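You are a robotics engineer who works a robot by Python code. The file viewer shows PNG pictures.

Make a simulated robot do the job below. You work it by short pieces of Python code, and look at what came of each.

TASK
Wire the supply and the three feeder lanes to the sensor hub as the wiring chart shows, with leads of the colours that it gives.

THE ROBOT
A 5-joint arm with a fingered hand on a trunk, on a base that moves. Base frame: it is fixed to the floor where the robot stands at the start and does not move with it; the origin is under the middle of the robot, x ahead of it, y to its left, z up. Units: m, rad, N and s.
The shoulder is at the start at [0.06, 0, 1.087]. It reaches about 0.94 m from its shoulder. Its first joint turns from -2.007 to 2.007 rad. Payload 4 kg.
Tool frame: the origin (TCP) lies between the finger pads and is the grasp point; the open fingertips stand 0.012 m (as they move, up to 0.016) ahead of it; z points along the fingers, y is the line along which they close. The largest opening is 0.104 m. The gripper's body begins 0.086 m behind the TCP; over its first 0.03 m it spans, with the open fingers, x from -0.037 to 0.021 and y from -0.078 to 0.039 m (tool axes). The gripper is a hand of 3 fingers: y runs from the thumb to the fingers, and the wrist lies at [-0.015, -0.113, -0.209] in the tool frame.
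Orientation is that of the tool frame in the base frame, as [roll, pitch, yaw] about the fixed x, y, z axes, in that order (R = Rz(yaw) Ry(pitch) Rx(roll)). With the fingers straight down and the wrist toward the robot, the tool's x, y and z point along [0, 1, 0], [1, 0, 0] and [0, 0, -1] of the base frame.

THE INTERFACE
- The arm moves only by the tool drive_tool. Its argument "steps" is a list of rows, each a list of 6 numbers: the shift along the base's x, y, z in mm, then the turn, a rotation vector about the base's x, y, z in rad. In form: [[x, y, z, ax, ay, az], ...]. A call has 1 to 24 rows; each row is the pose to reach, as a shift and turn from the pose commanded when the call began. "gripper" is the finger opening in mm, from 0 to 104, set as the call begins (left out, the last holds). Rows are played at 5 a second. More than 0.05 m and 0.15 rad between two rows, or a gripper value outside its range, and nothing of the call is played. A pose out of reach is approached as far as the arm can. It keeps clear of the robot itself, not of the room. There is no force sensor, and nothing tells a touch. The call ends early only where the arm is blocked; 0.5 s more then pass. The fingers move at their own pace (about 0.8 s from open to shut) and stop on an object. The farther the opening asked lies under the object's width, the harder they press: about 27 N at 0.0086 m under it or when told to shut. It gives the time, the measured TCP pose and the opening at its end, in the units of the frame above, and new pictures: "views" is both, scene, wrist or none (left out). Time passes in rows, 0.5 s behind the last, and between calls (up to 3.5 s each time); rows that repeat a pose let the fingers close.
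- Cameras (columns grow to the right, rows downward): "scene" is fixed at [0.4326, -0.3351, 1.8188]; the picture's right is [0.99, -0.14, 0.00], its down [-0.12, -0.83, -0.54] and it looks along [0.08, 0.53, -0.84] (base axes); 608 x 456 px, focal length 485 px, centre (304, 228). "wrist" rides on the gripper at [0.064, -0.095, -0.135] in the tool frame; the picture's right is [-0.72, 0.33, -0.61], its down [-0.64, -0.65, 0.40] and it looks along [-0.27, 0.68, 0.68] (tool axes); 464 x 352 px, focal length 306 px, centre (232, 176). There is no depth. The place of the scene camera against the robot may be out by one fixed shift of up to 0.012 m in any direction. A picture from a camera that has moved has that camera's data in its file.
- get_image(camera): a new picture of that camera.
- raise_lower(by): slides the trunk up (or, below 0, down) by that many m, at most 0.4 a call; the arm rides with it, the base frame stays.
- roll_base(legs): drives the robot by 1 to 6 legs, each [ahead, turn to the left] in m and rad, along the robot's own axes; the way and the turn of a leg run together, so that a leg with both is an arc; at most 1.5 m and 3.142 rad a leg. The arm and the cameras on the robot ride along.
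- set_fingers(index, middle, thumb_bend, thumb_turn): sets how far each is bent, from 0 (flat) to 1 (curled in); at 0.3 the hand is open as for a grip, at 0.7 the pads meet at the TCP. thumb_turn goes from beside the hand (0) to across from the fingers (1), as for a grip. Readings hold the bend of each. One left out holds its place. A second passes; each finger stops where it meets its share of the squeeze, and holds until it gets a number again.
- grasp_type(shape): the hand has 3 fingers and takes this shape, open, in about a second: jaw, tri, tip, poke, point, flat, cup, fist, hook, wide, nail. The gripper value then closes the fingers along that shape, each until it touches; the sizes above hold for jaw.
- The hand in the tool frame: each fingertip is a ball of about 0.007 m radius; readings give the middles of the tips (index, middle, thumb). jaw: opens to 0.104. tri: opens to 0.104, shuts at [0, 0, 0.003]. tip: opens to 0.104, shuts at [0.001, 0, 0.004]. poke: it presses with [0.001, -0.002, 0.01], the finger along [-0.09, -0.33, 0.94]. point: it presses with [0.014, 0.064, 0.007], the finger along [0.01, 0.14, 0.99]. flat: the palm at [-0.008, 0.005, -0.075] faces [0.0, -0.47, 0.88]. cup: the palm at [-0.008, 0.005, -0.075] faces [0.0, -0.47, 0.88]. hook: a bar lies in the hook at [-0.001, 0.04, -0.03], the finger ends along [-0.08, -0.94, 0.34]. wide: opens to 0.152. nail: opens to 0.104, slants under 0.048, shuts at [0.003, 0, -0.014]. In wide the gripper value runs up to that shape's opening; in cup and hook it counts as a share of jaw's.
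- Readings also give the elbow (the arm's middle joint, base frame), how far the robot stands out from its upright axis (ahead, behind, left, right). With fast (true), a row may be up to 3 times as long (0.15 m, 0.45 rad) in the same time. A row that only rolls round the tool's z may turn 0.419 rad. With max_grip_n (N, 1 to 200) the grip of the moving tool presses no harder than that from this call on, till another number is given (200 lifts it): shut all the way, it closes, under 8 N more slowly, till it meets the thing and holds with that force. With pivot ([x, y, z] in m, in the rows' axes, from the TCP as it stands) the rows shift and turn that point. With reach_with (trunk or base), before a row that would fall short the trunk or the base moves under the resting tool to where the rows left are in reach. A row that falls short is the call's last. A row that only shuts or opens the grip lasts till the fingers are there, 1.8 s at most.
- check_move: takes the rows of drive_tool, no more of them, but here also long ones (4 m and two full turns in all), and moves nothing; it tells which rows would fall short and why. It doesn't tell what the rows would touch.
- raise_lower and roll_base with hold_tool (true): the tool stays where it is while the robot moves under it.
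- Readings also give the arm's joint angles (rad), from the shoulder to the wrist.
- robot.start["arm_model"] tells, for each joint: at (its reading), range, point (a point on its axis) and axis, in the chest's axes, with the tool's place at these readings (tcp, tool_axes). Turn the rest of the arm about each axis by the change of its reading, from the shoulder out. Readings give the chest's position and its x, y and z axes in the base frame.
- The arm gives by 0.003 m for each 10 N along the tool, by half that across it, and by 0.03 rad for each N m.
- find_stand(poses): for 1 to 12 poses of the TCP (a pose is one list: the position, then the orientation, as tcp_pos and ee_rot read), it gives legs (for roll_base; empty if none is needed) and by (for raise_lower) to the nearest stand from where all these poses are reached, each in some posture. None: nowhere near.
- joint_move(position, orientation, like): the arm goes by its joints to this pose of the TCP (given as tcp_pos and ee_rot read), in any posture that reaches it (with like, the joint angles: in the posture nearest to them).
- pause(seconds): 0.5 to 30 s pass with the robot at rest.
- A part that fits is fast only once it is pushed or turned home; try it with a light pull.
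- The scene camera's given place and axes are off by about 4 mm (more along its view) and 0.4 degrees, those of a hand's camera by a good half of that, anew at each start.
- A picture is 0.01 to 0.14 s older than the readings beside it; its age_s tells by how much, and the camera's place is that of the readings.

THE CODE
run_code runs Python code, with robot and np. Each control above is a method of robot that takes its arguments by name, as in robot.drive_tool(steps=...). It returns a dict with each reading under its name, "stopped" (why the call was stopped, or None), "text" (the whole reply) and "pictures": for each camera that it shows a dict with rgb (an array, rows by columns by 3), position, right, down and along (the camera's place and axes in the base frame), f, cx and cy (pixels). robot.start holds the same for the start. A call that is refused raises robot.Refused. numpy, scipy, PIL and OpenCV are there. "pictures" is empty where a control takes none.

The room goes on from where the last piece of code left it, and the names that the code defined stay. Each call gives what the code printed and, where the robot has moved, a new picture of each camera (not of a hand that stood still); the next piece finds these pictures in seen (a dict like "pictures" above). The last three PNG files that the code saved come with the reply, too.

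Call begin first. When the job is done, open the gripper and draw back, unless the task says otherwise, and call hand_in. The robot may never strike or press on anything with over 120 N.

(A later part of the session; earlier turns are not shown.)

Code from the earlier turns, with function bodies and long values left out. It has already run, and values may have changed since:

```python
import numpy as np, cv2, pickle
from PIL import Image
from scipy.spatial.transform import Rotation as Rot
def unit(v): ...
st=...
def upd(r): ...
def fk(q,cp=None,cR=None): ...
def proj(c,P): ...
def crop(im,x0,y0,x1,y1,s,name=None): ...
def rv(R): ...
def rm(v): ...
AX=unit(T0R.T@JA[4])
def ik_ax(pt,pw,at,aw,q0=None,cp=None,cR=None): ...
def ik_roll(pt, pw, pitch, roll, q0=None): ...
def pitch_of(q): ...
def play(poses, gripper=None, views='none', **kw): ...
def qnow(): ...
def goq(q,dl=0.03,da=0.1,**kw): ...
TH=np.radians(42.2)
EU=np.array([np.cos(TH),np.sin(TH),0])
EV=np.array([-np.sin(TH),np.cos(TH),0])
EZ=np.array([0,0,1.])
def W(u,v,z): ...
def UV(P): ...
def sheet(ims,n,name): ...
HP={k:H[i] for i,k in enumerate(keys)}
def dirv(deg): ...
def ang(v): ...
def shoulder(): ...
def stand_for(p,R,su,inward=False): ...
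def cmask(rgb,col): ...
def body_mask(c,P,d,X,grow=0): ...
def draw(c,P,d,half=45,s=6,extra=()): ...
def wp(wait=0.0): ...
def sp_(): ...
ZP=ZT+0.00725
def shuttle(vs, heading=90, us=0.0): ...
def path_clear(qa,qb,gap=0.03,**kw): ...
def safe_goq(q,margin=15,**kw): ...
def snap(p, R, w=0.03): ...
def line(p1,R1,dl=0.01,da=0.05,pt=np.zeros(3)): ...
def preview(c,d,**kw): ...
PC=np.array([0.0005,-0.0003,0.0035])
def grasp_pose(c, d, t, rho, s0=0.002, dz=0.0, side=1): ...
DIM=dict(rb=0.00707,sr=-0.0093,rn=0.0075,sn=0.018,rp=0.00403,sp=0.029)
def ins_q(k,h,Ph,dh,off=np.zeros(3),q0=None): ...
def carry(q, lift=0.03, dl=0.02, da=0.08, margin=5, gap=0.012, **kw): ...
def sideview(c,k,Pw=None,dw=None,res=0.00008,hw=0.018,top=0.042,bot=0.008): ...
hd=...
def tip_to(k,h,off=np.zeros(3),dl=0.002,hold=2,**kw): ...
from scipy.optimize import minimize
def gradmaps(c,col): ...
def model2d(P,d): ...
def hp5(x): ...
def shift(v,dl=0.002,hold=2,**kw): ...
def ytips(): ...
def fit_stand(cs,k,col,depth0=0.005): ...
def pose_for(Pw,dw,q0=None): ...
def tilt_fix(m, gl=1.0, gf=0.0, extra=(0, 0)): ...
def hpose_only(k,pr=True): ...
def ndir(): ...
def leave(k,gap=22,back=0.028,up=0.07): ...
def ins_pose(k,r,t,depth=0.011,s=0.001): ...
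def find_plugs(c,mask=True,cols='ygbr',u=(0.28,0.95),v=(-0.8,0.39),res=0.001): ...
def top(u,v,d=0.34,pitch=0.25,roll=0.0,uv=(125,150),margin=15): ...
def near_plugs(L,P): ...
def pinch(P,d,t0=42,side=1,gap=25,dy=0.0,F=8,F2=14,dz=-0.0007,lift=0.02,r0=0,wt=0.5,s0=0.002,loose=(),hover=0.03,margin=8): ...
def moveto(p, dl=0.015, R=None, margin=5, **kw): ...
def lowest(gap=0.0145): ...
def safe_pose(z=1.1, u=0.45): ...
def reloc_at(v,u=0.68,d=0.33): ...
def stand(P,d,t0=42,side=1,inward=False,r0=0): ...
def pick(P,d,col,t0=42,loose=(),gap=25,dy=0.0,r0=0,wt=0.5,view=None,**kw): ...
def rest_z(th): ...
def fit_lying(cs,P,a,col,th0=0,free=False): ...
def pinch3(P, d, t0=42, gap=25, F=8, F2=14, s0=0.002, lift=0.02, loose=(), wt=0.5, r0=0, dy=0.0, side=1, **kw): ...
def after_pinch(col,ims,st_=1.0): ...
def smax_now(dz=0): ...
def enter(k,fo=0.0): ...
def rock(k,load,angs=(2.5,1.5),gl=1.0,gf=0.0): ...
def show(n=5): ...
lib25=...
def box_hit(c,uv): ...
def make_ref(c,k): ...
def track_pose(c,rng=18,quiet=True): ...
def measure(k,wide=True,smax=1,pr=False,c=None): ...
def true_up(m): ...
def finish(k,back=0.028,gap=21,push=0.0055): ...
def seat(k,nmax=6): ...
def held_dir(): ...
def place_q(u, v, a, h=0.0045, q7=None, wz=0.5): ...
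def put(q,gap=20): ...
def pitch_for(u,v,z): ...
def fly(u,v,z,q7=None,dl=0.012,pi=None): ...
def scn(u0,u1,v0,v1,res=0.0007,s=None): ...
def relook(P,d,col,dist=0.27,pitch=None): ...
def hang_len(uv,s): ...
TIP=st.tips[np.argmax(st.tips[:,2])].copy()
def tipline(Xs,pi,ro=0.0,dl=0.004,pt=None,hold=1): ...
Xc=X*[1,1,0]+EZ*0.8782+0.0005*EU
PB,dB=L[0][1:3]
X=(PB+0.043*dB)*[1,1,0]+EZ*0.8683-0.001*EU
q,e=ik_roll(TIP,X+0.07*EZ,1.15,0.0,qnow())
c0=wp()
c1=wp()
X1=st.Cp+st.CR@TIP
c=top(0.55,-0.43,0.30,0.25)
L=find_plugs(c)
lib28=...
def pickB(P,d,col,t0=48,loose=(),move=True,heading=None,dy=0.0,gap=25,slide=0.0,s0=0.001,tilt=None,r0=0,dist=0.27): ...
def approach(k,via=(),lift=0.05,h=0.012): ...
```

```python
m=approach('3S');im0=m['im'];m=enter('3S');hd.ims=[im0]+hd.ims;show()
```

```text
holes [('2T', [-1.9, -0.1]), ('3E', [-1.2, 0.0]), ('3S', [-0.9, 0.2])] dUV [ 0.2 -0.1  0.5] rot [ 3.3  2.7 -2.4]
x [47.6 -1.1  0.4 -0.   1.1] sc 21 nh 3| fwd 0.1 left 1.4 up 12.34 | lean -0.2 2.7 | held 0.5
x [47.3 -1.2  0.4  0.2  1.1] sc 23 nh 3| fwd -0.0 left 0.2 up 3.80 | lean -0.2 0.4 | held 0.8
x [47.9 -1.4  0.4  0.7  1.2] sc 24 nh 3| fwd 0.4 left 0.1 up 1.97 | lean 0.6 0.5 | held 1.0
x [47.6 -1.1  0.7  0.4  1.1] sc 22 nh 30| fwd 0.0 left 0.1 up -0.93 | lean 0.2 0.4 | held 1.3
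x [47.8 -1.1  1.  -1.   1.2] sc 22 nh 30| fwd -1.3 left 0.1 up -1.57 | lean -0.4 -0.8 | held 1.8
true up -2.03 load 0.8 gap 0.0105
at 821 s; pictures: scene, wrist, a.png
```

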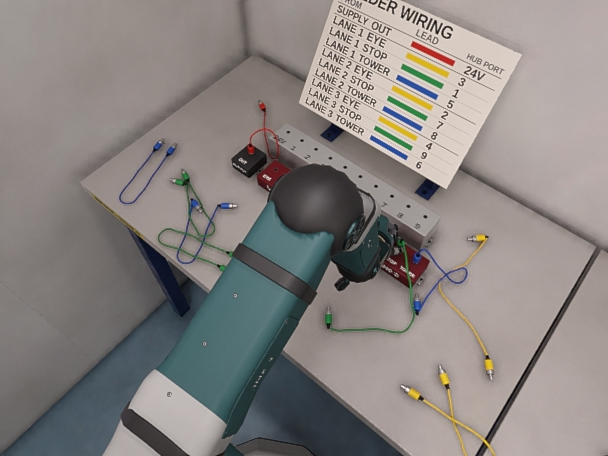

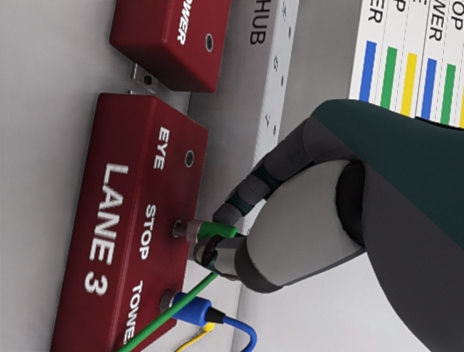

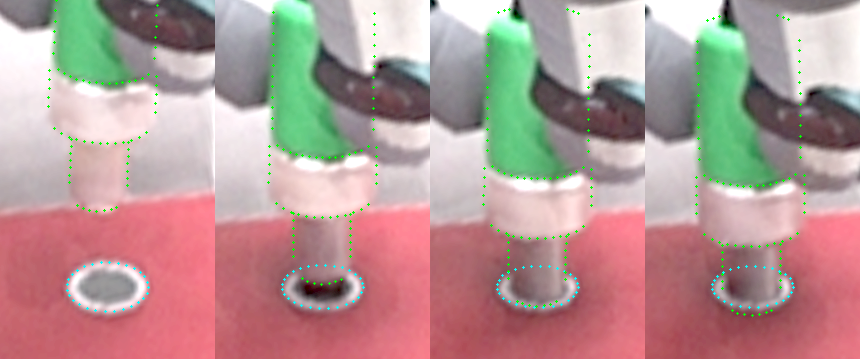

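```python
ok=seat('3S')
if ok: ok=finish('3S')
show()
if ok: c=top(0.52,-0.38,0.38,0.2,uv=(135,150));L=find_plugs(c)
```

```text
x [47.8 -0.9  1.6 -2.6  1. ] sc 17 nh 30| fwd -2.1 left -0.2 up -4.37 | lean -1.3 -1.1 | held 1.6
   true up -5.05 load 0.6 nh 30
x [47.6 -0.6  1.8  2.2  1. ] sc 2 nh 30| fwd -4.4 left 2.4 up -7.86 | lean 1.1 3.7 | held 2.3
   true up -9.78 load 1.3 nh 30
x [47.5 -1.9  4.   3.2  0.9] sc 5 nh 30| fwd -2.2 left 1.1 up -8.69 | lean 1.7 1.1 | held 3.0
   true up -9.75 load 2.0 nh 30
x [47.6 -3.3  5.3  0.1  0.9] sc 1 nh 30| fwd -2.2 left -0.8 up -9.39 | lean 0.2 -2.8 | held 4.0
   true up -10.24 load 2.9 nh 30
pinch slipping
at 841 s; pictures: scene, wrist, a.png
```

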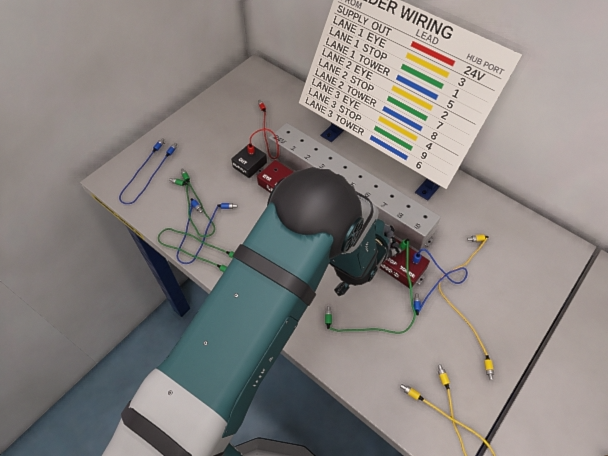

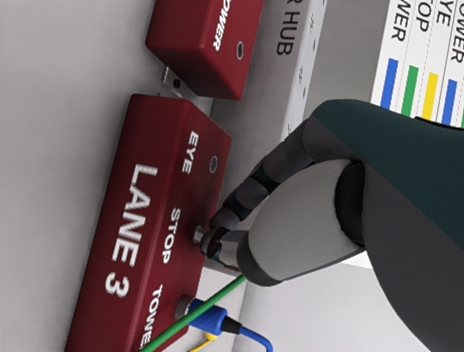

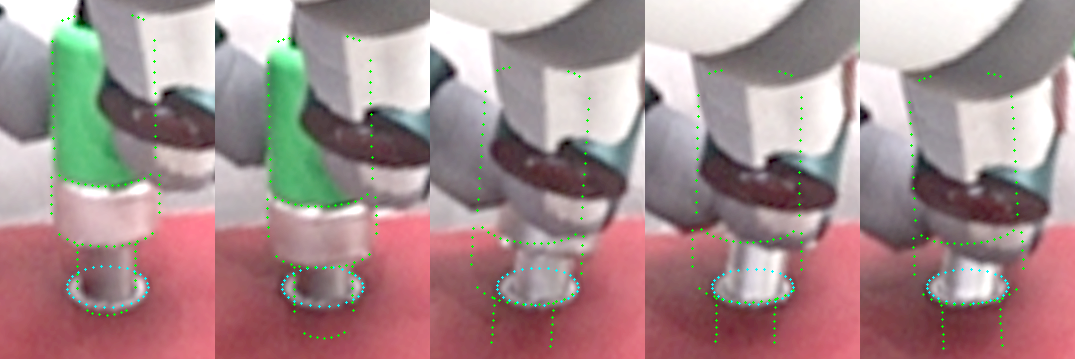

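```python
print(st.gap,st.tips[[0,2]].ravel())
play([(st.Cp,st.CR)]*3,gripper=26)
shift(0.008*EZ,dl=0.003)
c=wp();track_pose(c);im1=sideview(c,'3S',HP['3S']+0.025*EZ,-EZ,res=0.0001,hw=0.02);cS=c
Image.fromarray(im1).save('a.png')
```

```text
0.0059 [ 0.0006  0.0087  0.0029 -0.0011 -0.0062  0.0014]
at 844 s; pictures: scene, wrist, a.png
```

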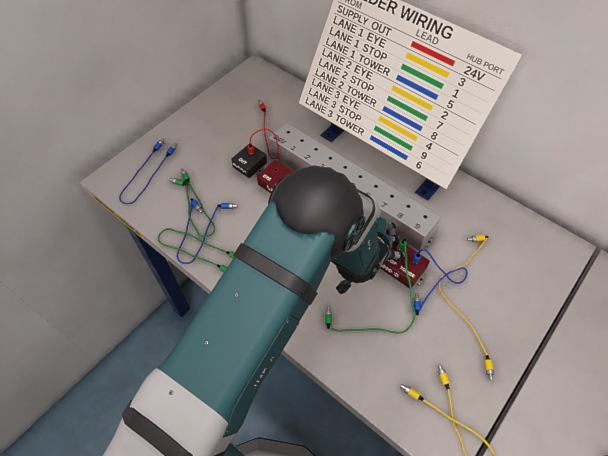

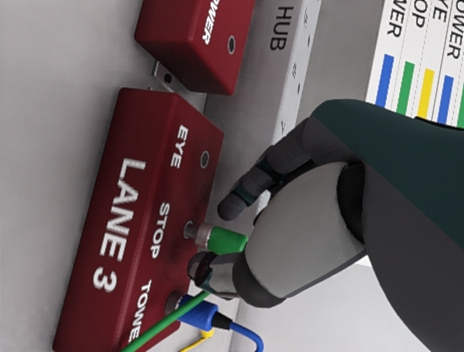

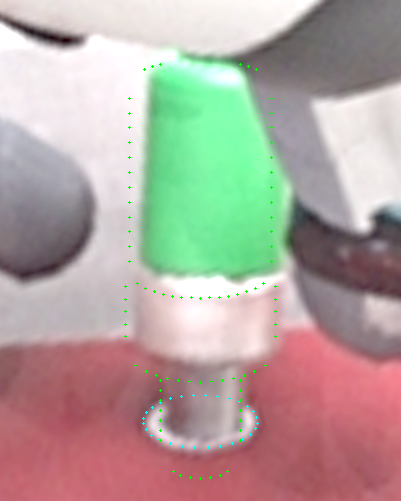

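```python
lib29 = r'''
def fit_hole(c,k,col,x0=(0,0,5),lf=6.0,other=()):
    # plug standing in socket k: lean of the top (fwd, left, deg), depth mm
    f=unit((HP[k]-c['position'])*[1,1,0]);l=np.cross(EZ,f);samp=gradmaps(c,col)
    def pose(x):
        d=unit(-EZ-np.tan(np.radians(x[0]))*f-np.tan(np.radians(x[1]))*l);return HP[k]-0.0015*EZ+l*x[3]*1e-3-d*(DIM['sp']-(x[2]-1.5)*1e-3),d
    dat=[]
    for s in other:
        uv=proj(s,HP[k]+0.025*EZ);G=np.stack(np.meshgrid(np.arange(-12,13)+int(uv[0])+.5,np.arange(-12,13)+int(uv[1])+.5),-1).reshape(-1,2)
        M=cmask(s['rgb'],col)[G[:,1].astype(int),G[:,0].astype(int)];dat.append((s,G,np.clip(M/np.percentile(M[M>0.15],70),0,1)))
    def score(x,met=1):
        P,d=pose(x);uv,n,K,sx=model2d(c['TR'].T@(P-c['Tp']),c['TR'].T@d);isb=np.isin(K,['bs','bn','br']);ok=sx<DIM['sp']-x0[2]*1e-3-0.003
        a=np.maximum(-samp(0,uv,n),0)/30;gl=samp(2,uv,n);b=np.maximum(np.maximum(samp(1,uv,n)/0.12,0),np.maximum(gl/0.2,-gl/0.3));b=np.where(K=='nf',np.maximum(-gl,0)/0.15,b)
        sc=-(np.where(isb,np.tanh(a*0.6),met*0.6*np.tanh(b*0.7))*ok).sum()+0.25*((x[0]-x0[0])/lf)**2+0.25*(x[3]/0.3)**2
        for s,G,M in dat: sc+=0.5*((body_mask(s,P,d,G,0.2)-M)**2).sum()
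        return sc
    x=np.array(list(x0)+[0.])
    for it in range(2):
        x=min([x+[0,a,b,0] for a in np.arange(-8,8.1,1) for b in np.arange(-3,3.1,0.6)],key=lambda x:score(x,0.3))
        x=min([x+[a,0,b+a*0.12,0] for a in np.arange(-9,9.1,3) for b in (-.5,0,.5)],key=score)
    s=minimize(score,x,method='Nelder-Mead',options=dict(initial_simplex=np.vstack([x,x+np.diag([3,1,.5,.2])]),xatol=0.03,fatol=0.004))
    print('in hole: top leans fwd %.1f left %.1f depth %.1f off %.1f sc %.0f'%(*s.x,-s.fun));return s.x,pose(s.x)
def regrip(k,Pw,dw,depth,n=2.0,s=0.0,F=20,t=None):
    hd.x=np.array([hd.pm[0] if t is None else t,n,s,0,0.3]);hd.P,hd.d=hp5(hd.x);hd.pm=list(hd.x);hd.ps=[1.5,3,4,6,0.6]
    b=hd.c['Tp']-hd.c['Cp'];q=pose_for(Pw-b,dw,qnow());p,R=fk(q);play(line(p,R,dl=0.003,da=0.03,pt=PC)+[(p,R)])
    play([(p,R)]*6,gripper=0,max_grip_n=F);hd.pm[4]=ytips()+0.9
    m=measure(k,True,DIM['sp']-depth-0.003);hd.pm[0]=hd.x[0];hd.ps[0]=1;hd.ims.append(m['im']);hd.b0=hd.bias[2]
    # upright about the mouth
    hd.smouth=DIM['sp']-0.5*depth;pt=hd.P+hd.d*hd.smouth;X0=st.Cp+st.CR@pt;w=rv(Rot.align_vectors([-EZ],[dw])[0].as_matrix())
    q,e=ik_ax(pt,X0,hd.d,rm(w)@st.CR@hd.d,qnow());play(line(*fk(q),da=0.02,pt=pt))
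    m=measure(k,True,DIM['sp']-depth-0.003);hd.ims.append(m['im']);return m
'''
open('lib29.py','w').write(lib29);exec(lib29)
s1=sp_()
x,(Pw,dw)=fit_hole(cS,'3S','g',(6,-3,3.5),lf=10)
x2,(P2,d2)=fit_hole(cS,'3S','g',(6,-3,3.5),lf=10,other=[s1])
Image.fromarray(np.hstack([sideview(cS,'3S',Pw,dw,res=0.0001,hw=0.02),cv2.resize(draw(s1,Pw,dw,18,14),(501,501)),cv2.resize(draw(s1,P2,d2,18,14),(501,501))])).save('a.png')
```

```text
in hole: top leans fwd 7.5 left -3.3 depth 3.5 off -0.1 sc 30
in hole: top leans fwd 10.8 left -3.5 depth 3.9 off -0.1 sc 23
at 844 s; pictures: a.png
```

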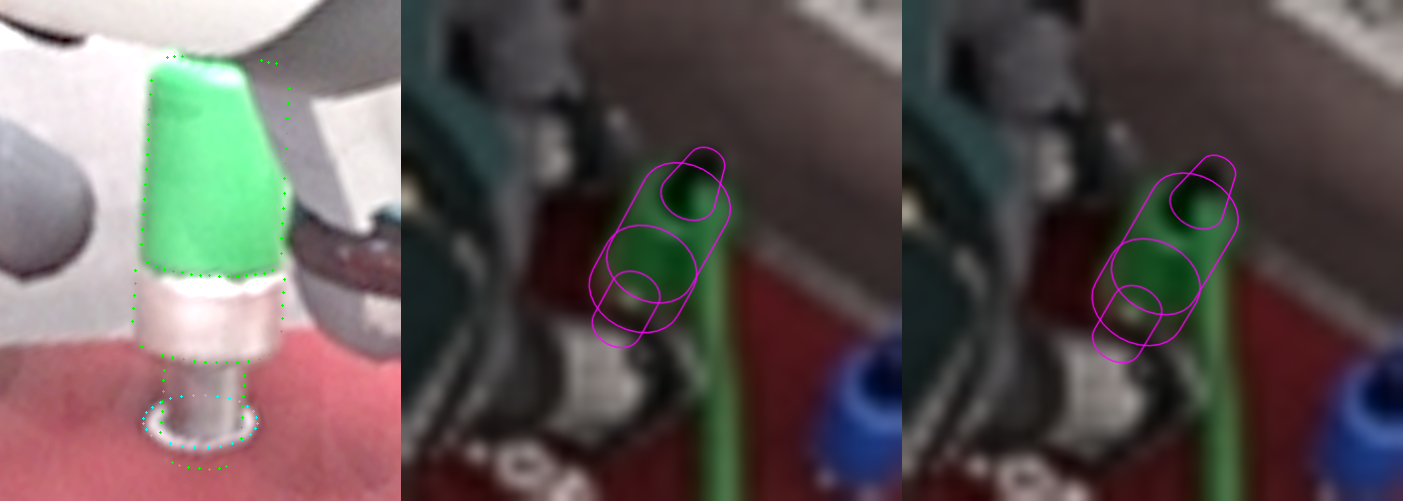

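```python
hd.c=cS;hd.ims=[];m=regrip('3S',Pw,dw,0.0035);show();print(st.gap,st.tips[[0,2]].ravel())
```

```text
x [48.2  4.1  0.1 -2.3 -0.7] sc 26 nh 30| fwd -1.9 left -0.0 up -3.18 | lean -8.2 0.9 | held 1.0
x [49.   4.8 -0.9 -3.3 -0.6] sc 24 nh 30| fwd -2.5 left 0.2 up -4.62 | lean -0.8 -3.3 | held 0.5
0.0007 [ 0.0012  0.0082  0.005  -0.0022 -0.0116  0.0034]
at 850 s; pictures: scene, wrist, a.png
```

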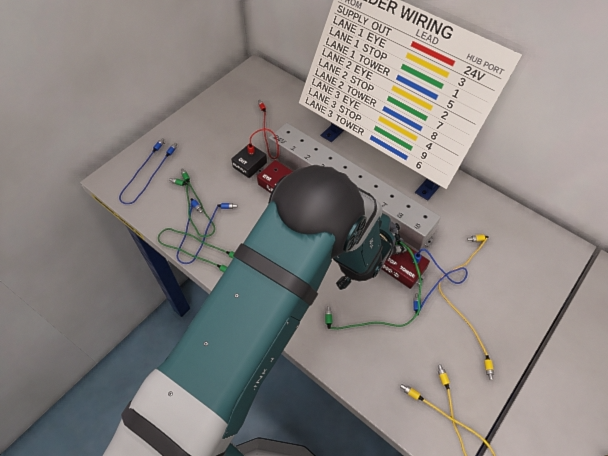

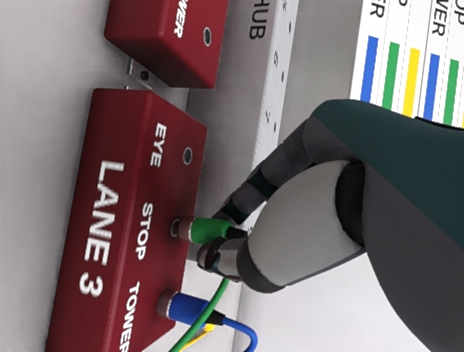

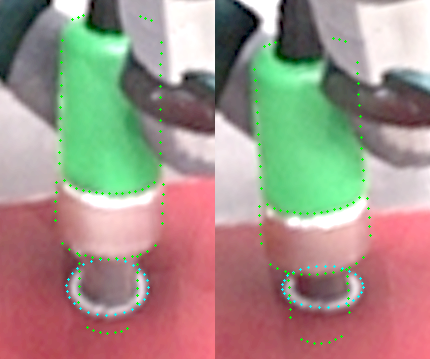

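```python
lib30 = r'''
def recentre(k,n=-0.3,F=20):
    d0=-true_up(hd.m)*1e3
    shift(max(0,hd.bias[2]-hd.b0-0.0003)*EZ,hold=0)
    play([(st.Cp,st.CR)]*3,gripper=21);c=wp();track_pose(c);hd.c=c
    x,(Pw,dw)=fit_hole(c,k,hd.col,(0,0,d0),lf=max(1.0,(11-d0)*0.7));hd.ims.append(sideview(c,k,Pw,dw,res=0.00014,hw=0.015,top=0.04,bot=0.01))
    return regrip(k,Pw,dw,x[2]*1e-3,n=n,s=0.0,F=F)
def grip_ok(): return hd.sc>11 and -0.3<hd.x[1]<3.8 and hd.x[2]<6
def seat(k,nmax=7,F=19):
    play([(st.Cp,st.CR)]*2,gripper=0,max_grip_n=F if hd.x[1]>-0.3 else 14);nr=0
    for i in range(nmax):
        dep=-true_up(hd.m)
        if not grip_ok():
            if hd.sc<=11: print('plug lost from view');return False
            if dep>0.0036 and nr<2: recentre(k);nr+=1
            elif hd.x[1]<-3.3 or hd.x[1]>4.8: print('pinch slipping');return False
        m=rock(k,0.002 if dep<0.0036 else 0.004,(2.0,1.2) if dep<0.0036 else (2.3,1.5))
        if hd.sc>11 and true_up(m)<-0.0103:
            if hd.x[1]<-1.2 or hd.x[1]>4.5: recentre(k)
            return True
    return False
'''
open('lib30.py','w').write(lib30);exec(lib30)
lib25=lib25.replace("hd.P,hd.d=hp5(hd.x);tc=toolcam(c)","hd.P,hd.d=hp5(hd.x);tc=toolcam(c);hd.sc=sc");open('lib25.py','w').write(lib25);exec(lib25)
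hd.ims=[];m=recentre('3S');print(st.gap,st.tips[[0,2]].ravel())
ok=seat('3S');show(6)
```

```text
in hole: top leans fwd -3.0 left 0.8 depth 4.5 off -0.1 sc 31
x [49.3  1.2  0.1 -2.2  0.7] sc 22 nh 30| fwd -0.7 left -0.1 up -4.14 | lean 2.8 -3.0 | held 0.7
x [49.7  1.4  0.  -1.5  0.7] sc 23 nh 30| fwd -0.7 left -0.0 up -4.12 | lean 0.7 -2.1 | held 0.8
0.0111 [ 0.0009  0.0115  0.0036 -0.0002 -0.0133  0.0029]
x [49.4  2.3  1.4 -5.   0.6] sc 17 nh 30| fwd -3.1 left -0.3 up -5.78 | lean -1.6 -2.4 | held 2.6
   true up -6.86 load 1.9 nh 30
x [49.5  2.4  2.3 -6.   0.6] sc 16 nh 30| fwd -2.9 left -0.2 up -6.77 | lean -1.9 -0.9 | held 3.8
   true up -7.68 load 3.1 nh 30
x [49.7  2.6  2.8 -7.3  0.7] sc 19 nh 30| fwd -2.8 left -0.5 up -8.11 | lean -2.6 -1.2 | held 3.8
   true up -8.88 load 3.1 nh 30
x [49.4  3.   2.9 -7.2  0.6] sc 16 nh 30| fwd -2.8 left 0.0 up -9.84 | lean -2.7 0.4 | held 3.8
   true up -10.62 load 3.1 nh 30
at 875 s; pictures: scene, wrist, a.png
```

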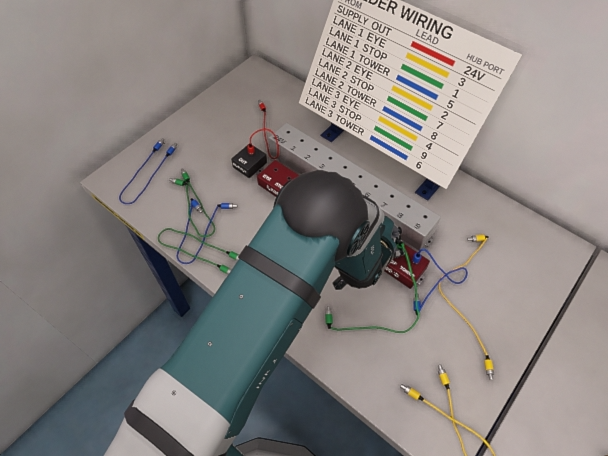

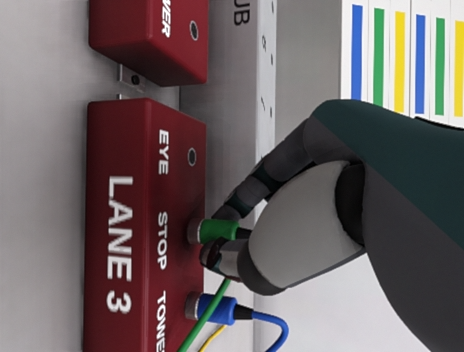

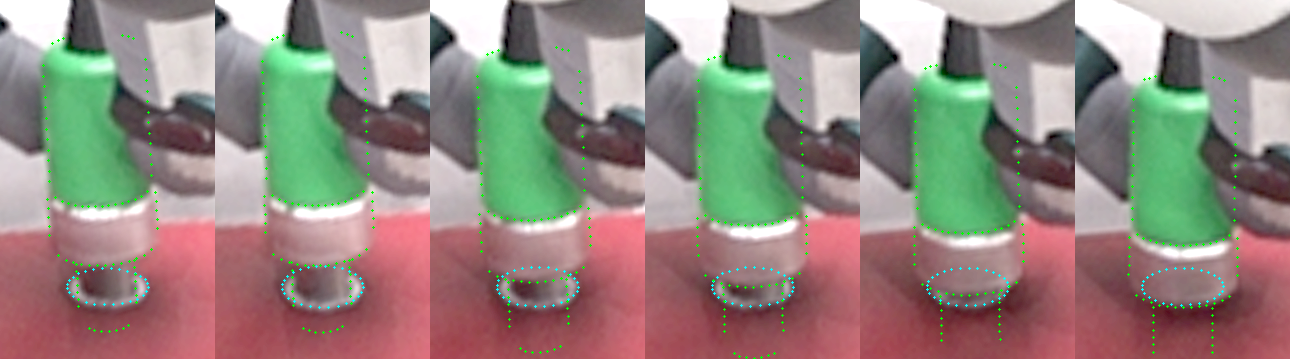

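```python
ok=finish('3S');show()
if ok: c=top(0.52,-0.38,0.38,0.2,uv=(135,150));L=find_plugs(c)
```

```text
x [49.6  3.   3.5 -8.2  0.6] sc 16 nh 30| fwd -2.9 left -0.2 up -10.82 | lean -3.2 -0.6 | held 4.6
x [49.8  3.2  2.1 -8.   0.7] sc 21 nh 30| fwd -3.3 left -0.3 up -10.63 | lean -3.2 -0.6 | held -0.7
home -11.57, under pull -11.58 (pull 1.4 mm)
x [49.5  3.3  3.  -8.3  0.6] sc 16 nh 30| fwd -3.6 left -0.3 up -10.73 | lean -3.4 -0.6 | held 3.7
0 y U 0.4046 V -0.5548 ang 95.6 err 0.12
1 y U 0.8014 V -0.4813 ang 125.2 err 0.16
2 g U 0.4192 V -0.3351 ang 39.8 err 0.12
at 890 s; pictures: scene, wrist, a.png
```

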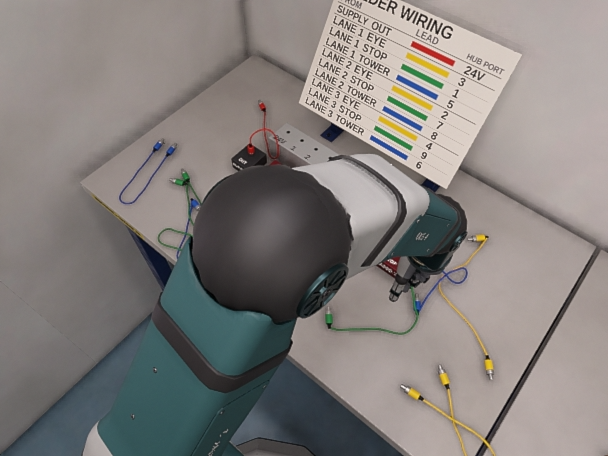

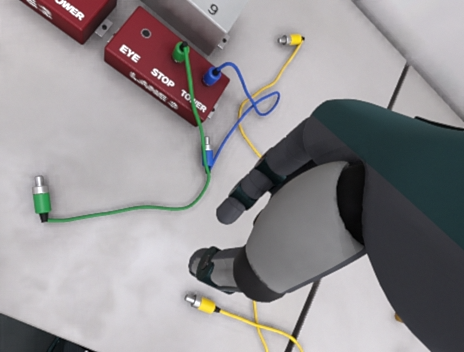

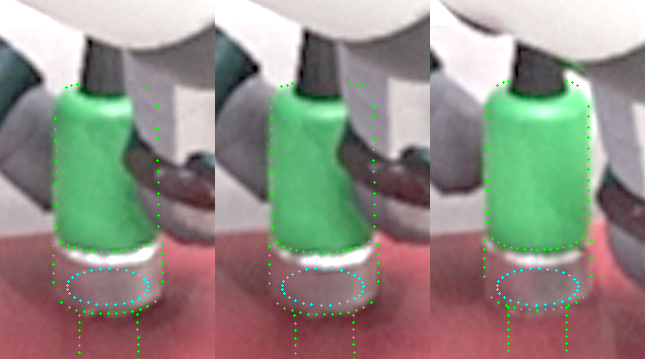

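```python
pickB(*L[2][1:3],'g')
```

```text
r -6 stand -0.333
shoulder [ 0.0001 -0.3319  1.2853] heading 89.7
reloc holes [['H5', 'H6', 'H7', 'H8', 'H9', '2S', '2T', '3E']] shift UV [-0.7447 -1.1494 -1.1156] rot [-0.0616  0.7699  0.3775] cost 2.9
relook U 0.4190 V -0.3328 ang 40.6 tilt -7.5 err 0.12
two views [-0.9 -0.8  1.8] ang 40.7 tilt -2.1 err 0.18
t,rho [46.6  0.3] q [ 1.66  1.31  2.27 -1.43  1.05] e 0.0000 [(-0.7, 'tips', 'table'), (8.5, 'fing', 'table'), (10.8, 'thumb', 'table')]
closed gap 17.3 held up 1.9 1.2 [ 0.0018  0.0123  0.0031  0.0024 -0.0126  0.0023]
lifted gap 16.5 [ 0.0012  0.0124  0.0025  0.0012 -0.0127  0.0031]
in hand [48.5 -1.8  0.5 -1.5  1.4] sc 16 prior t 46.6 y 1.2
at 909 s; pictures: scene, wrist, a.png
```

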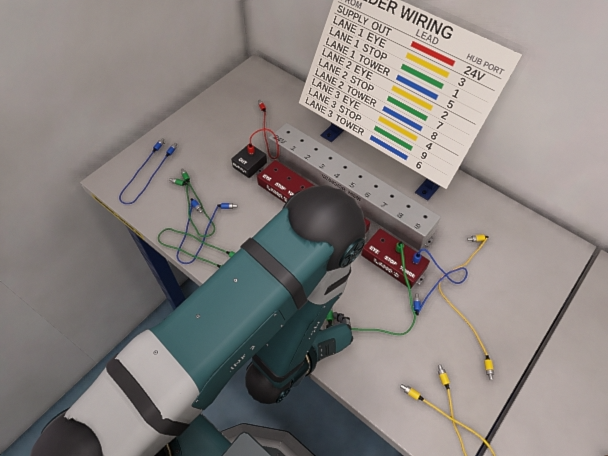

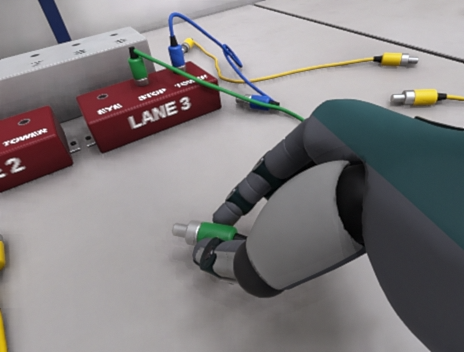

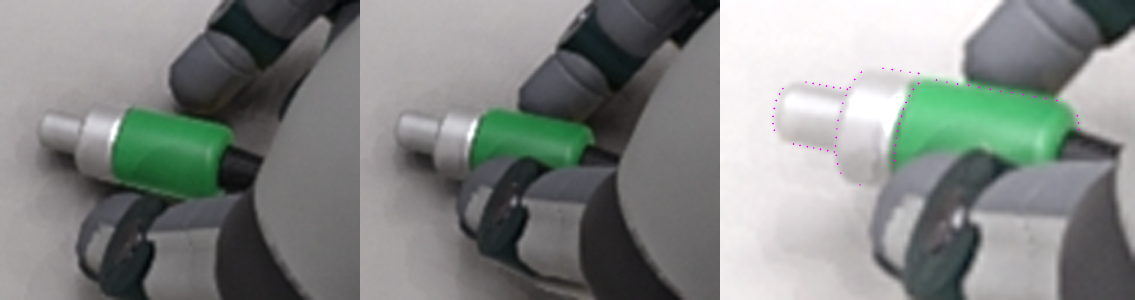

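```python
m=approach('H9',lift=0.09);show()
```

```text
holes [('H7', [-1.1, 1.1]), ('H8', [-0.8, 0.6]), ('H9', [-0.5, 0.5])] dUV [-0.5  0.4  0.7] rot [ 1.6  2.  -0.1]
x [48.4 -1.6 -0.1 -0.1  1.4] sc 18 nh 3| fwd -0.4 left 1.1 up 12.11 | lean 0.6 1.4 | held 0.7
at 919 s; pictures: scene, wrist, a.png
```

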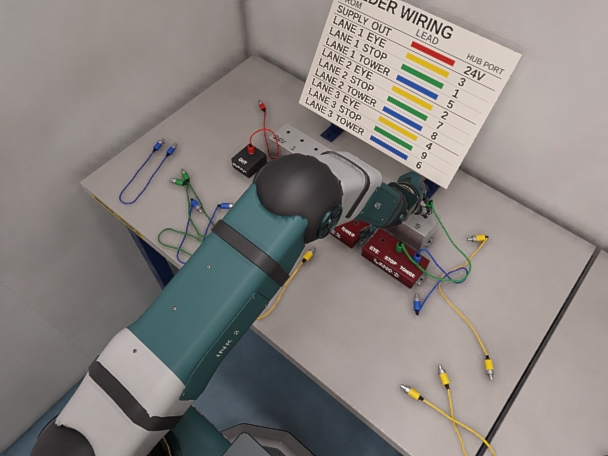

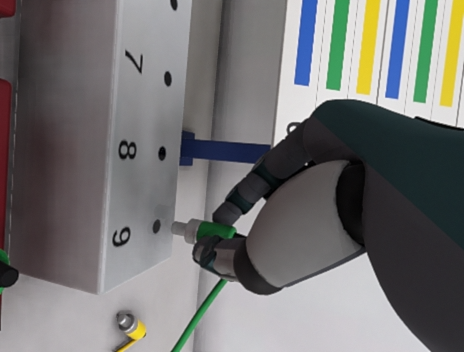

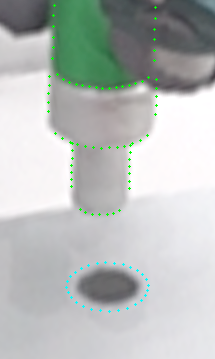

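```python
m=enter('H9');ok=False
if true_up(m)<-0.0011 and hd.sc>11:
    ok=seat('H9')
show(6)
```

```text
x [48.  -1.5 -0.1 -0.5  1.4] sc 19 nh 3| fwd -0.9 left -0.1 up 3.47 | lean -0.7 0.2 | held 0.6
x [47.9 -1.5 -0.1 -0.1  1.3] sc 19 nh 3| fwd 1.1 left -0.7 up 1.36 | lean -0.4 0.4 | held 0.2
x [47.8 -1.5 -0.1 -0.3  1.3] sc 19 nh 3| fwd -0.1 left -0.3 up 1.39 | lean -0.7 0.3 | held 0.2
x [48.4 -1.8  0.  -0.3  1.4] sc 15 nh 15| fwd 0.0 left -0.1 up -0.67 | lean -0.2 -0.1 | held 0.9
x [48.4 -1.7  0.4 -0.8  1.4] sc 15 nh 15| fwd -0.1 left -0.3 up -1.21 | lean -0.5 -0.4 | held 1.5
true up -1.18 load 1.3 gap 0.014
x [48.3 -3.   0.   1.   1.3] sc 14 nh 15| fwd 1.6 left -0.5 up -3.97 | lean 0.7 1.7 | held 0.9
   true up -3.40 load 0.6 nh 15
x [48.3 -4.2  0.2  2.1  1.2] sc 10 nh 15| fwd 2.8 left -0.3 up -4.78 | lean 1.3 0.7 | held 2.2
   true up -3.80 load 2.0 nh 15
plug lost from view
at 934 s; pictures: scene, wrist, a.png
```

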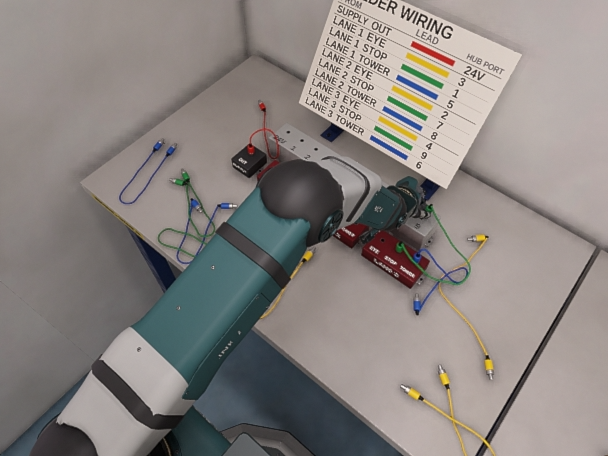

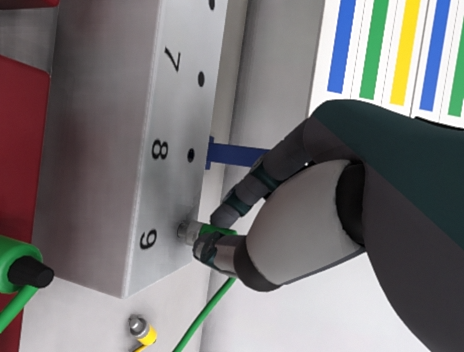

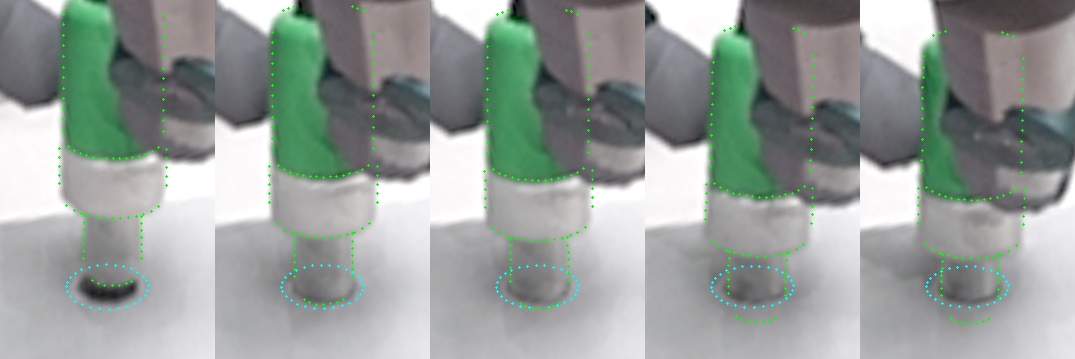

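```python
import glob, re
fs=sorted(glob.glob('lib*.py'),key=lambda s:int(re.findall(r'\d+',s)[0]))
defs={}
for f in fs:
    src=open(f).read()
    import ast
    try:
        t=ast.parse(src)
    except Exception as e:
        print(f,e);continue
    for n in t.body:
        if isinstance(n,ast.FunctionDef):
            defs[n.name]=(f,ast.get_source_segment(src,n))
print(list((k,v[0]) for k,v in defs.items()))
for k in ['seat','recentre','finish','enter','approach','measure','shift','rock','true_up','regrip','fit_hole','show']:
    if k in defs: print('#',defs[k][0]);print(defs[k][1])
```

```text
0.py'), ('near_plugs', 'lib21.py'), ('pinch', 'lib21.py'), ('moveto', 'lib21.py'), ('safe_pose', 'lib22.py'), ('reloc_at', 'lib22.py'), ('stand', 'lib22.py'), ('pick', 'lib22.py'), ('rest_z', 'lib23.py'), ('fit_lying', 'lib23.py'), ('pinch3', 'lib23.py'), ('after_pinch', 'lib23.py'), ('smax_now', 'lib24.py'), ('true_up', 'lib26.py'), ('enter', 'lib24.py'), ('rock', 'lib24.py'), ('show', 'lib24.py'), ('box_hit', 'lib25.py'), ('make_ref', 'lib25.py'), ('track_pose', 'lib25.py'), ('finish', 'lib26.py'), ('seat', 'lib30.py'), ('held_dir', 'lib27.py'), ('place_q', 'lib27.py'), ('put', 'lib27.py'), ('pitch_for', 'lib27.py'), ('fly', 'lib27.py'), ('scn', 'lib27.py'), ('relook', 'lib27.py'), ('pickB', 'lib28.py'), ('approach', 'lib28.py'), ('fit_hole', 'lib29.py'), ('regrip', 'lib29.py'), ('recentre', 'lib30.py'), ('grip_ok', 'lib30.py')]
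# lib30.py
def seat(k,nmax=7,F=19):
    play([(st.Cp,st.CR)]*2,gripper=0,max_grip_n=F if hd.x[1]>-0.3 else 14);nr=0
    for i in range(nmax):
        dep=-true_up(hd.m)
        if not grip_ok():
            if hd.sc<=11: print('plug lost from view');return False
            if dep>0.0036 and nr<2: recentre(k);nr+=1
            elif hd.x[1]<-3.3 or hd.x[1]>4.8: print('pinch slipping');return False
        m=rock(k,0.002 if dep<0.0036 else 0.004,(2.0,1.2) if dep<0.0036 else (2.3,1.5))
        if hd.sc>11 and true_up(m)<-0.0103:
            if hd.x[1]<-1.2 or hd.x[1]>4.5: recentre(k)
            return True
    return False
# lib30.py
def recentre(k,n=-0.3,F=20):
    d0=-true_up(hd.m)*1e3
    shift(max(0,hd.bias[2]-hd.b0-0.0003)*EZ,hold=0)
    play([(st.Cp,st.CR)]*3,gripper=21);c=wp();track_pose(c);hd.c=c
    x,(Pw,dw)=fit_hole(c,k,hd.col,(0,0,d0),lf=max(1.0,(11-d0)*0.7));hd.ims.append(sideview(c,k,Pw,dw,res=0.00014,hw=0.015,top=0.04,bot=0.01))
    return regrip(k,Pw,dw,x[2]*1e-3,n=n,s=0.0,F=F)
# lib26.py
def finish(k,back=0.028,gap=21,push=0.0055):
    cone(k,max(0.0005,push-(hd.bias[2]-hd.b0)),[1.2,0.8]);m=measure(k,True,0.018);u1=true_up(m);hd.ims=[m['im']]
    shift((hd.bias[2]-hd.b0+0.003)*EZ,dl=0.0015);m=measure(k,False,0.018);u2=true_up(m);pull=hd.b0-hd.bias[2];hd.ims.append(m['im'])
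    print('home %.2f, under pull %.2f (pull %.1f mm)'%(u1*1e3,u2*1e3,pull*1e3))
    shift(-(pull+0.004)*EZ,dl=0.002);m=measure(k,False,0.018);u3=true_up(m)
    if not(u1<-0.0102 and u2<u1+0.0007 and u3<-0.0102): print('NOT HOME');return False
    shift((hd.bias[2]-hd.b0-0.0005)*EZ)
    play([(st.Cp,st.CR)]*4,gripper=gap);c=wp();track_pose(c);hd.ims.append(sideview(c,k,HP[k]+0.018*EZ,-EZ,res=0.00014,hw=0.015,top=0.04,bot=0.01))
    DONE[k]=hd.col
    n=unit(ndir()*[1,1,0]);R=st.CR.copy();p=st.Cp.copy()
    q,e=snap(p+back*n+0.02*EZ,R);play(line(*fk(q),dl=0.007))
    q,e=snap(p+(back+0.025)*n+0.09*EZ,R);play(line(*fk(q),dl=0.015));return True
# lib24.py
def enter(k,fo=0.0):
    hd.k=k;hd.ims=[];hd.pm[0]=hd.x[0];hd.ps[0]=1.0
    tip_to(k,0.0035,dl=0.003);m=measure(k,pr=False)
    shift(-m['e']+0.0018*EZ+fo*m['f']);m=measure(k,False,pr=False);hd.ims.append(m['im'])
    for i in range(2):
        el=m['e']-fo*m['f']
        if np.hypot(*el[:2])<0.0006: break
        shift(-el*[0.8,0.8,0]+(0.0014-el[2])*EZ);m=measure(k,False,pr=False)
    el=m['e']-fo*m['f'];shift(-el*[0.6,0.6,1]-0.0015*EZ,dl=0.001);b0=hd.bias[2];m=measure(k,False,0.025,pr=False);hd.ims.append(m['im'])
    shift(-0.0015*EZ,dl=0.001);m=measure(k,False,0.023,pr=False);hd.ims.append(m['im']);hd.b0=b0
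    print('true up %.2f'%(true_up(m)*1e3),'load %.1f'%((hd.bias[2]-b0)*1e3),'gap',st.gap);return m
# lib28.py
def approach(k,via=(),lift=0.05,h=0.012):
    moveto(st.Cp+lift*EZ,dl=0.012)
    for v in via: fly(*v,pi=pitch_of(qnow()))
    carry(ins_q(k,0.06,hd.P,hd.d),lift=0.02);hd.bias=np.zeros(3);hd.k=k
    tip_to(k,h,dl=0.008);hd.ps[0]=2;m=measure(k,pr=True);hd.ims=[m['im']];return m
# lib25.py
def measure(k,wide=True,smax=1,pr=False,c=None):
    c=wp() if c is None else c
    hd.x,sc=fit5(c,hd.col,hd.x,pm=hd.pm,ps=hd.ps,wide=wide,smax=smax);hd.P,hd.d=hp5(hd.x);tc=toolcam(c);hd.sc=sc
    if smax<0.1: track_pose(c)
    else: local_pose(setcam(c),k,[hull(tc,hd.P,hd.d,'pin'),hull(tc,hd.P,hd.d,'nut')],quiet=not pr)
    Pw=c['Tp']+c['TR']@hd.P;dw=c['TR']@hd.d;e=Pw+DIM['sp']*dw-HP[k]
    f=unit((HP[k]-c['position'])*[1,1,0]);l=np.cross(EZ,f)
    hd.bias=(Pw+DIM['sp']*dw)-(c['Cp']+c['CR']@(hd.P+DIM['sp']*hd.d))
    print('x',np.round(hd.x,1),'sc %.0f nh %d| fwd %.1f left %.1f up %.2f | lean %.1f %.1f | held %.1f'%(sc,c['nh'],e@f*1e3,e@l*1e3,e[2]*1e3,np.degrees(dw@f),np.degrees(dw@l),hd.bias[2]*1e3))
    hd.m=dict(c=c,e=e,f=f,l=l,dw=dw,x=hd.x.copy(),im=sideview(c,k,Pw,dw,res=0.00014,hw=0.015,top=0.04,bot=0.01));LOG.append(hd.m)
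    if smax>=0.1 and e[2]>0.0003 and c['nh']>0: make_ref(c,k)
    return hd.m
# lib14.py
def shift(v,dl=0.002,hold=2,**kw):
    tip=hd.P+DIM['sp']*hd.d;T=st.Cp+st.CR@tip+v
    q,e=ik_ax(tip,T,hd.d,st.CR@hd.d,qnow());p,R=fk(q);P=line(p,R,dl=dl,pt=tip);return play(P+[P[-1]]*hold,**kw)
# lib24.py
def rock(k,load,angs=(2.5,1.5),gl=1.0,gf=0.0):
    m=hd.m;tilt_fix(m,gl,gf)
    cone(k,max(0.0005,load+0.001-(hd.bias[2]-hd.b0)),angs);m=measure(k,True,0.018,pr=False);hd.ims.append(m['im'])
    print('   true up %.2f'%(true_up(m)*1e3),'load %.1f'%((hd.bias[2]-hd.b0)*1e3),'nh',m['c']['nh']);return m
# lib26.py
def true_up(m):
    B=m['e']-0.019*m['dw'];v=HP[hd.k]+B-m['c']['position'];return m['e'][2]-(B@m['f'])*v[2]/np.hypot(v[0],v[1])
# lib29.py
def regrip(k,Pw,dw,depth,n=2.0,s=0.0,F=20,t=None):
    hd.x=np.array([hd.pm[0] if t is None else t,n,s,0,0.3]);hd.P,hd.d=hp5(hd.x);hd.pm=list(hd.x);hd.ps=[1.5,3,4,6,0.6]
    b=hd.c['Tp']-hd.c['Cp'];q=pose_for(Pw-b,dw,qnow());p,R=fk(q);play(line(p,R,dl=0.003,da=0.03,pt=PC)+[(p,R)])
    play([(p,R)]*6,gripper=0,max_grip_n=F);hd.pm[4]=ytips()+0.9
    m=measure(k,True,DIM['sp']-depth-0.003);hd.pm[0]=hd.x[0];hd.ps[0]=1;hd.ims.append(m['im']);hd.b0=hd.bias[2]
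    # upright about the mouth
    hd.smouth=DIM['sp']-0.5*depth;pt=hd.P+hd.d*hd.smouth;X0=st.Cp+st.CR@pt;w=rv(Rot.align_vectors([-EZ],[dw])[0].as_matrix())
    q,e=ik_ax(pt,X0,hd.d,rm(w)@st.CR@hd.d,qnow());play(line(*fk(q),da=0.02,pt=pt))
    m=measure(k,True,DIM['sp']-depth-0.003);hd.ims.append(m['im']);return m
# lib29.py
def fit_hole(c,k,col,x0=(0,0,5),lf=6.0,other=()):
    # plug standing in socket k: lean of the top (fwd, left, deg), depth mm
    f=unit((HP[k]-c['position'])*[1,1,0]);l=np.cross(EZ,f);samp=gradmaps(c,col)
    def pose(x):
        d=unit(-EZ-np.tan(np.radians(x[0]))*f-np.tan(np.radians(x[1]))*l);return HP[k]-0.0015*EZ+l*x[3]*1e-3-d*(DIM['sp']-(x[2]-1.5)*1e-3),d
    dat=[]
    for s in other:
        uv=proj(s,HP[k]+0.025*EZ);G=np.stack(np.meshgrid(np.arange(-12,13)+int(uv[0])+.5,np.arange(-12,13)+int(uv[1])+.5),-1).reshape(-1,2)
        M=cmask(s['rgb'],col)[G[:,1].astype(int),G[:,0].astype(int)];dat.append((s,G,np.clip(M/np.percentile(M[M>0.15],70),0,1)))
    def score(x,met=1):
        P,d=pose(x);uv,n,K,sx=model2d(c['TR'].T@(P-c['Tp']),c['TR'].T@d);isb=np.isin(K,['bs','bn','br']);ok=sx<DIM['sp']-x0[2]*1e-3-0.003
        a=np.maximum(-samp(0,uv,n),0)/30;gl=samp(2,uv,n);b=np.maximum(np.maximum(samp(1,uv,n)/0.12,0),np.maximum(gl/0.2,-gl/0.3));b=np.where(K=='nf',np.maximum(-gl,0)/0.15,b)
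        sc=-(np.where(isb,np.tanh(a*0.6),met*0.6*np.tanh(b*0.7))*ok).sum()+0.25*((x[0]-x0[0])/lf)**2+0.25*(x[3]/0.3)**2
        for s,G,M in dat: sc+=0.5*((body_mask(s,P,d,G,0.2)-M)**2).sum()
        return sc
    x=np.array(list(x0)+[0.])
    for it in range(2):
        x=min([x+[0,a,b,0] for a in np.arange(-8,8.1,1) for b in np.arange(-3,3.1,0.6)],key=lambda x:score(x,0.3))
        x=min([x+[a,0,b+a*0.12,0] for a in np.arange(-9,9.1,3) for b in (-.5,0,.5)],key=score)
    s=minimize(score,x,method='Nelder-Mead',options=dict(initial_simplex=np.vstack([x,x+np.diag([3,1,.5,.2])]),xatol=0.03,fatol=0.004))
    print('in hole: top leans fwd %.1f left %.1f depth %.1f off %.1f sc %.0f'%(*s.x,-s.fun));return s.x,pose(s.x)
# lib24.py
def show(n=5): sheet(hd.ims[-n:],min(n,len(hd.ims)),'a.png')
at 934 s; pictures: none, as the robot has not moved
```

```python
hd.ims=[]; recentre('H9'); show(4)
```

```text
in hole: top leans fwd 6.0 left -2.6 depth 4.9 off -0.1 sc 22
x [48.9  0.2 -0.1 -2.4  0.3] sc 17 nh 15| fwd -1.9 left -0.2 up -4.32 | lean -6.9 0.3 | held 0.4
x [49.1  0.4  0.  -1.3  0.3] sc 16 nh 15| fwd -0.9 left -0.2 up -4.45 | lean -0.3 -1.2 | held 0.3
at 941 s; pictures: scene, wrist, a.png
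```

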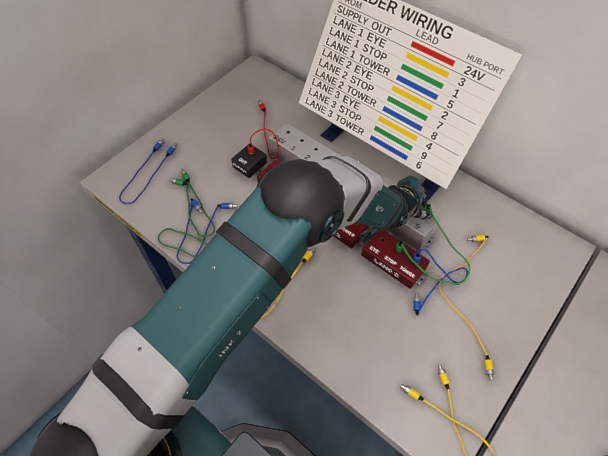

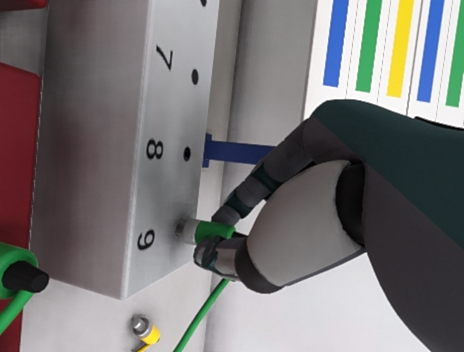

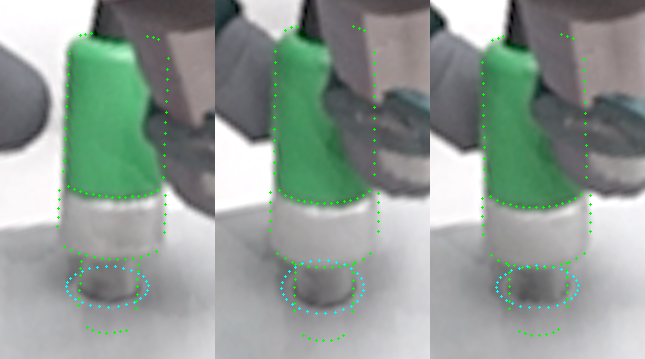

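```python
hd.ims=[]; ok=seat('H9'); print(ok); show(5)
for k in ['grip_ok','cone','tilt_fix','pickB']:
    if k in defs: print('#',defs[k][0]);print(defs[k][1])
```

```text
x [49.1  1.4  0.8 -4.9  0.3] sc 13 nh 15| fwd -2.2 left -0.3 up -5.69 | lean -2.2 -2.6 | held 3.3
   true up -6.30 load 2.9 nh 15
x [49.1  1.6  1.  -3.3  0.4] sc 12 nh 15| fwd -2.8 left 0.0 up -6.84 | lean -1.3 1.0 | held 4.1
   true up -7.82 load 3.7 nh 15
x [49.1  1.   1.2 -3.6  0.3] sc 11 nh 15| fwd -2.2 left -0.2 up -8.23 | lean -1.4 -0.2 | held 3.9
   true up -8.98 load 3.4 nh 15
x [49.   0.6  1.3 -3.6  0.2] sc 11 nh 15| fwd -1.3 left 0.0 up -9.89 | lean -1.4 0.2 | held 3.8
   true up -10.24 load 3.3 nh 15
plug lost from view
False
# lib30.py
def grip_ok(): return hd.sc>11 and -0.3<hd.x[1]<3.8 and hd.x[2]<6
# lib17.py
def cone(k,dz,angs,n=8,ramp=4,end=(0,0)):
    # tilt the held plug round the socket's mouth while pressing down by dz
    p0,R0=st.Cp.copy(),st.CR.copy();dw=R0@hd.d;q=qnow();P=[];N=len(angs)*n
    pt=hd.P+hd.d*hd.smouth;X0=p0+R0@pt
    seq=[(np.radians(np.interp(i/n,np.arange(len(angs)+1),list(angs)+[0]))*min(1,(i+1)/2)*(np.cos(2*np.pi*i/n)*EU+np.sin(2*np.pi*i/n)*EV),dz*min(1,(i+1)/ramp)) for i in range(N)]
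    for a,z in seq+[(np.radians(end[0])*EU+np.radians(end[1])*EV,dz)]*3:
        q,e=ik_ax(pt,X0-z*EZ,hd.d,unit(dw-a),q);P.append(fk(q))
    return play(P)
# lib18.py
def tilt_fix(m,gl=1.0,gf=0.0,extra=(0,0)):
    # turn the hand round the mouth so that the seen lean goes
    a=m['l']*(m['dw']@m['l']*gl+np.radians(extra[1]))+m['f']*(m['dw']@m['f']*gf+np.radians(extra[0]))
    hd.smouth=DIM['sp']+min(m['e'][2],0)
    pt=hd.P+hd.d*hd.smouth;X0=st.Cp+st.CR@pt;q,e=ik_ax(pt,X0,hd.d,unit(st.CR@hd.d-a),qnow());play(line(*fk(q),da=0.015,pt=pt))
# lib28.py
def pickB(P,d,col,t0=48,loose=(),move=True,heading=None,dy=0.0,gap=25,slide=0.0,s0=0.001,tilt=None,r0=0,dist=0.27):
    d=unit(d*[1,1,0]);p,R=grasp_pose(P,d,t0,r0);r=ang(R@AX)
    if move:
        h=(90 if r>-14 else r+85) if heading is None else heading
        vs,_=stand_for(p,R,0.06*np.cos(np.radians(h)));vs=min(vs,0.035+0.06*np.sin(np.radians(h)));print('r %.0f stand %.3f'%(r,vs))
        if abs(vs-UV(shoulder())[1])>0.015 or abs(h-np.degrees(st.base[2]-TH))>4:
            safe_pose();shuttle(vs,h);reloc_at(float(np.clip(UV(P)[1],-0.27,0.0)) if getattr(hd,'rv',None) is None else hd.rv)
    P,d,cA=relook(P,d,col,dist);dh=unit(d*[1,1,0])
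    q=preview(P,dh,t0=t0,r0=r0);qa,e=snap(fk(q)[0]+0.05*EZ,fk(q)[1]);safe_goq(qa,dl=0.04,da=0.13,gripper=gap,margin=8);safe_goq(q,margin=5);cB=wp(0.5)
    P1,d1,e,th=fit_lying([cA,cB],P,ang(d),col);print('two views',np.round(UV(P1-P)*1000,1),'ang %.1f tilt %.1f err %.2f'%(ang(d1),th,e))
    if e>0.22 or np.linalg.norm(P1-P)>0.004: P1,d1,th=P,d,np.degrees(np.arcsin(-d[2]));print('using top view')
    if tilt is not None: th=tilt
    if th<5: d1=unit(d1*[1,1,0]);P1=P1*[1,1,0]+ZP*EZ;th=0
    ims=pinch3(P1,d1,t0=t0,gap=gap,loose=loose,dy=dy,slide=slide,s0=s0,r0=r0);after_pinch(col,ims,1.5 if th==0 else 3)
at 960 s; pictures: scene, wrist, a.png
```

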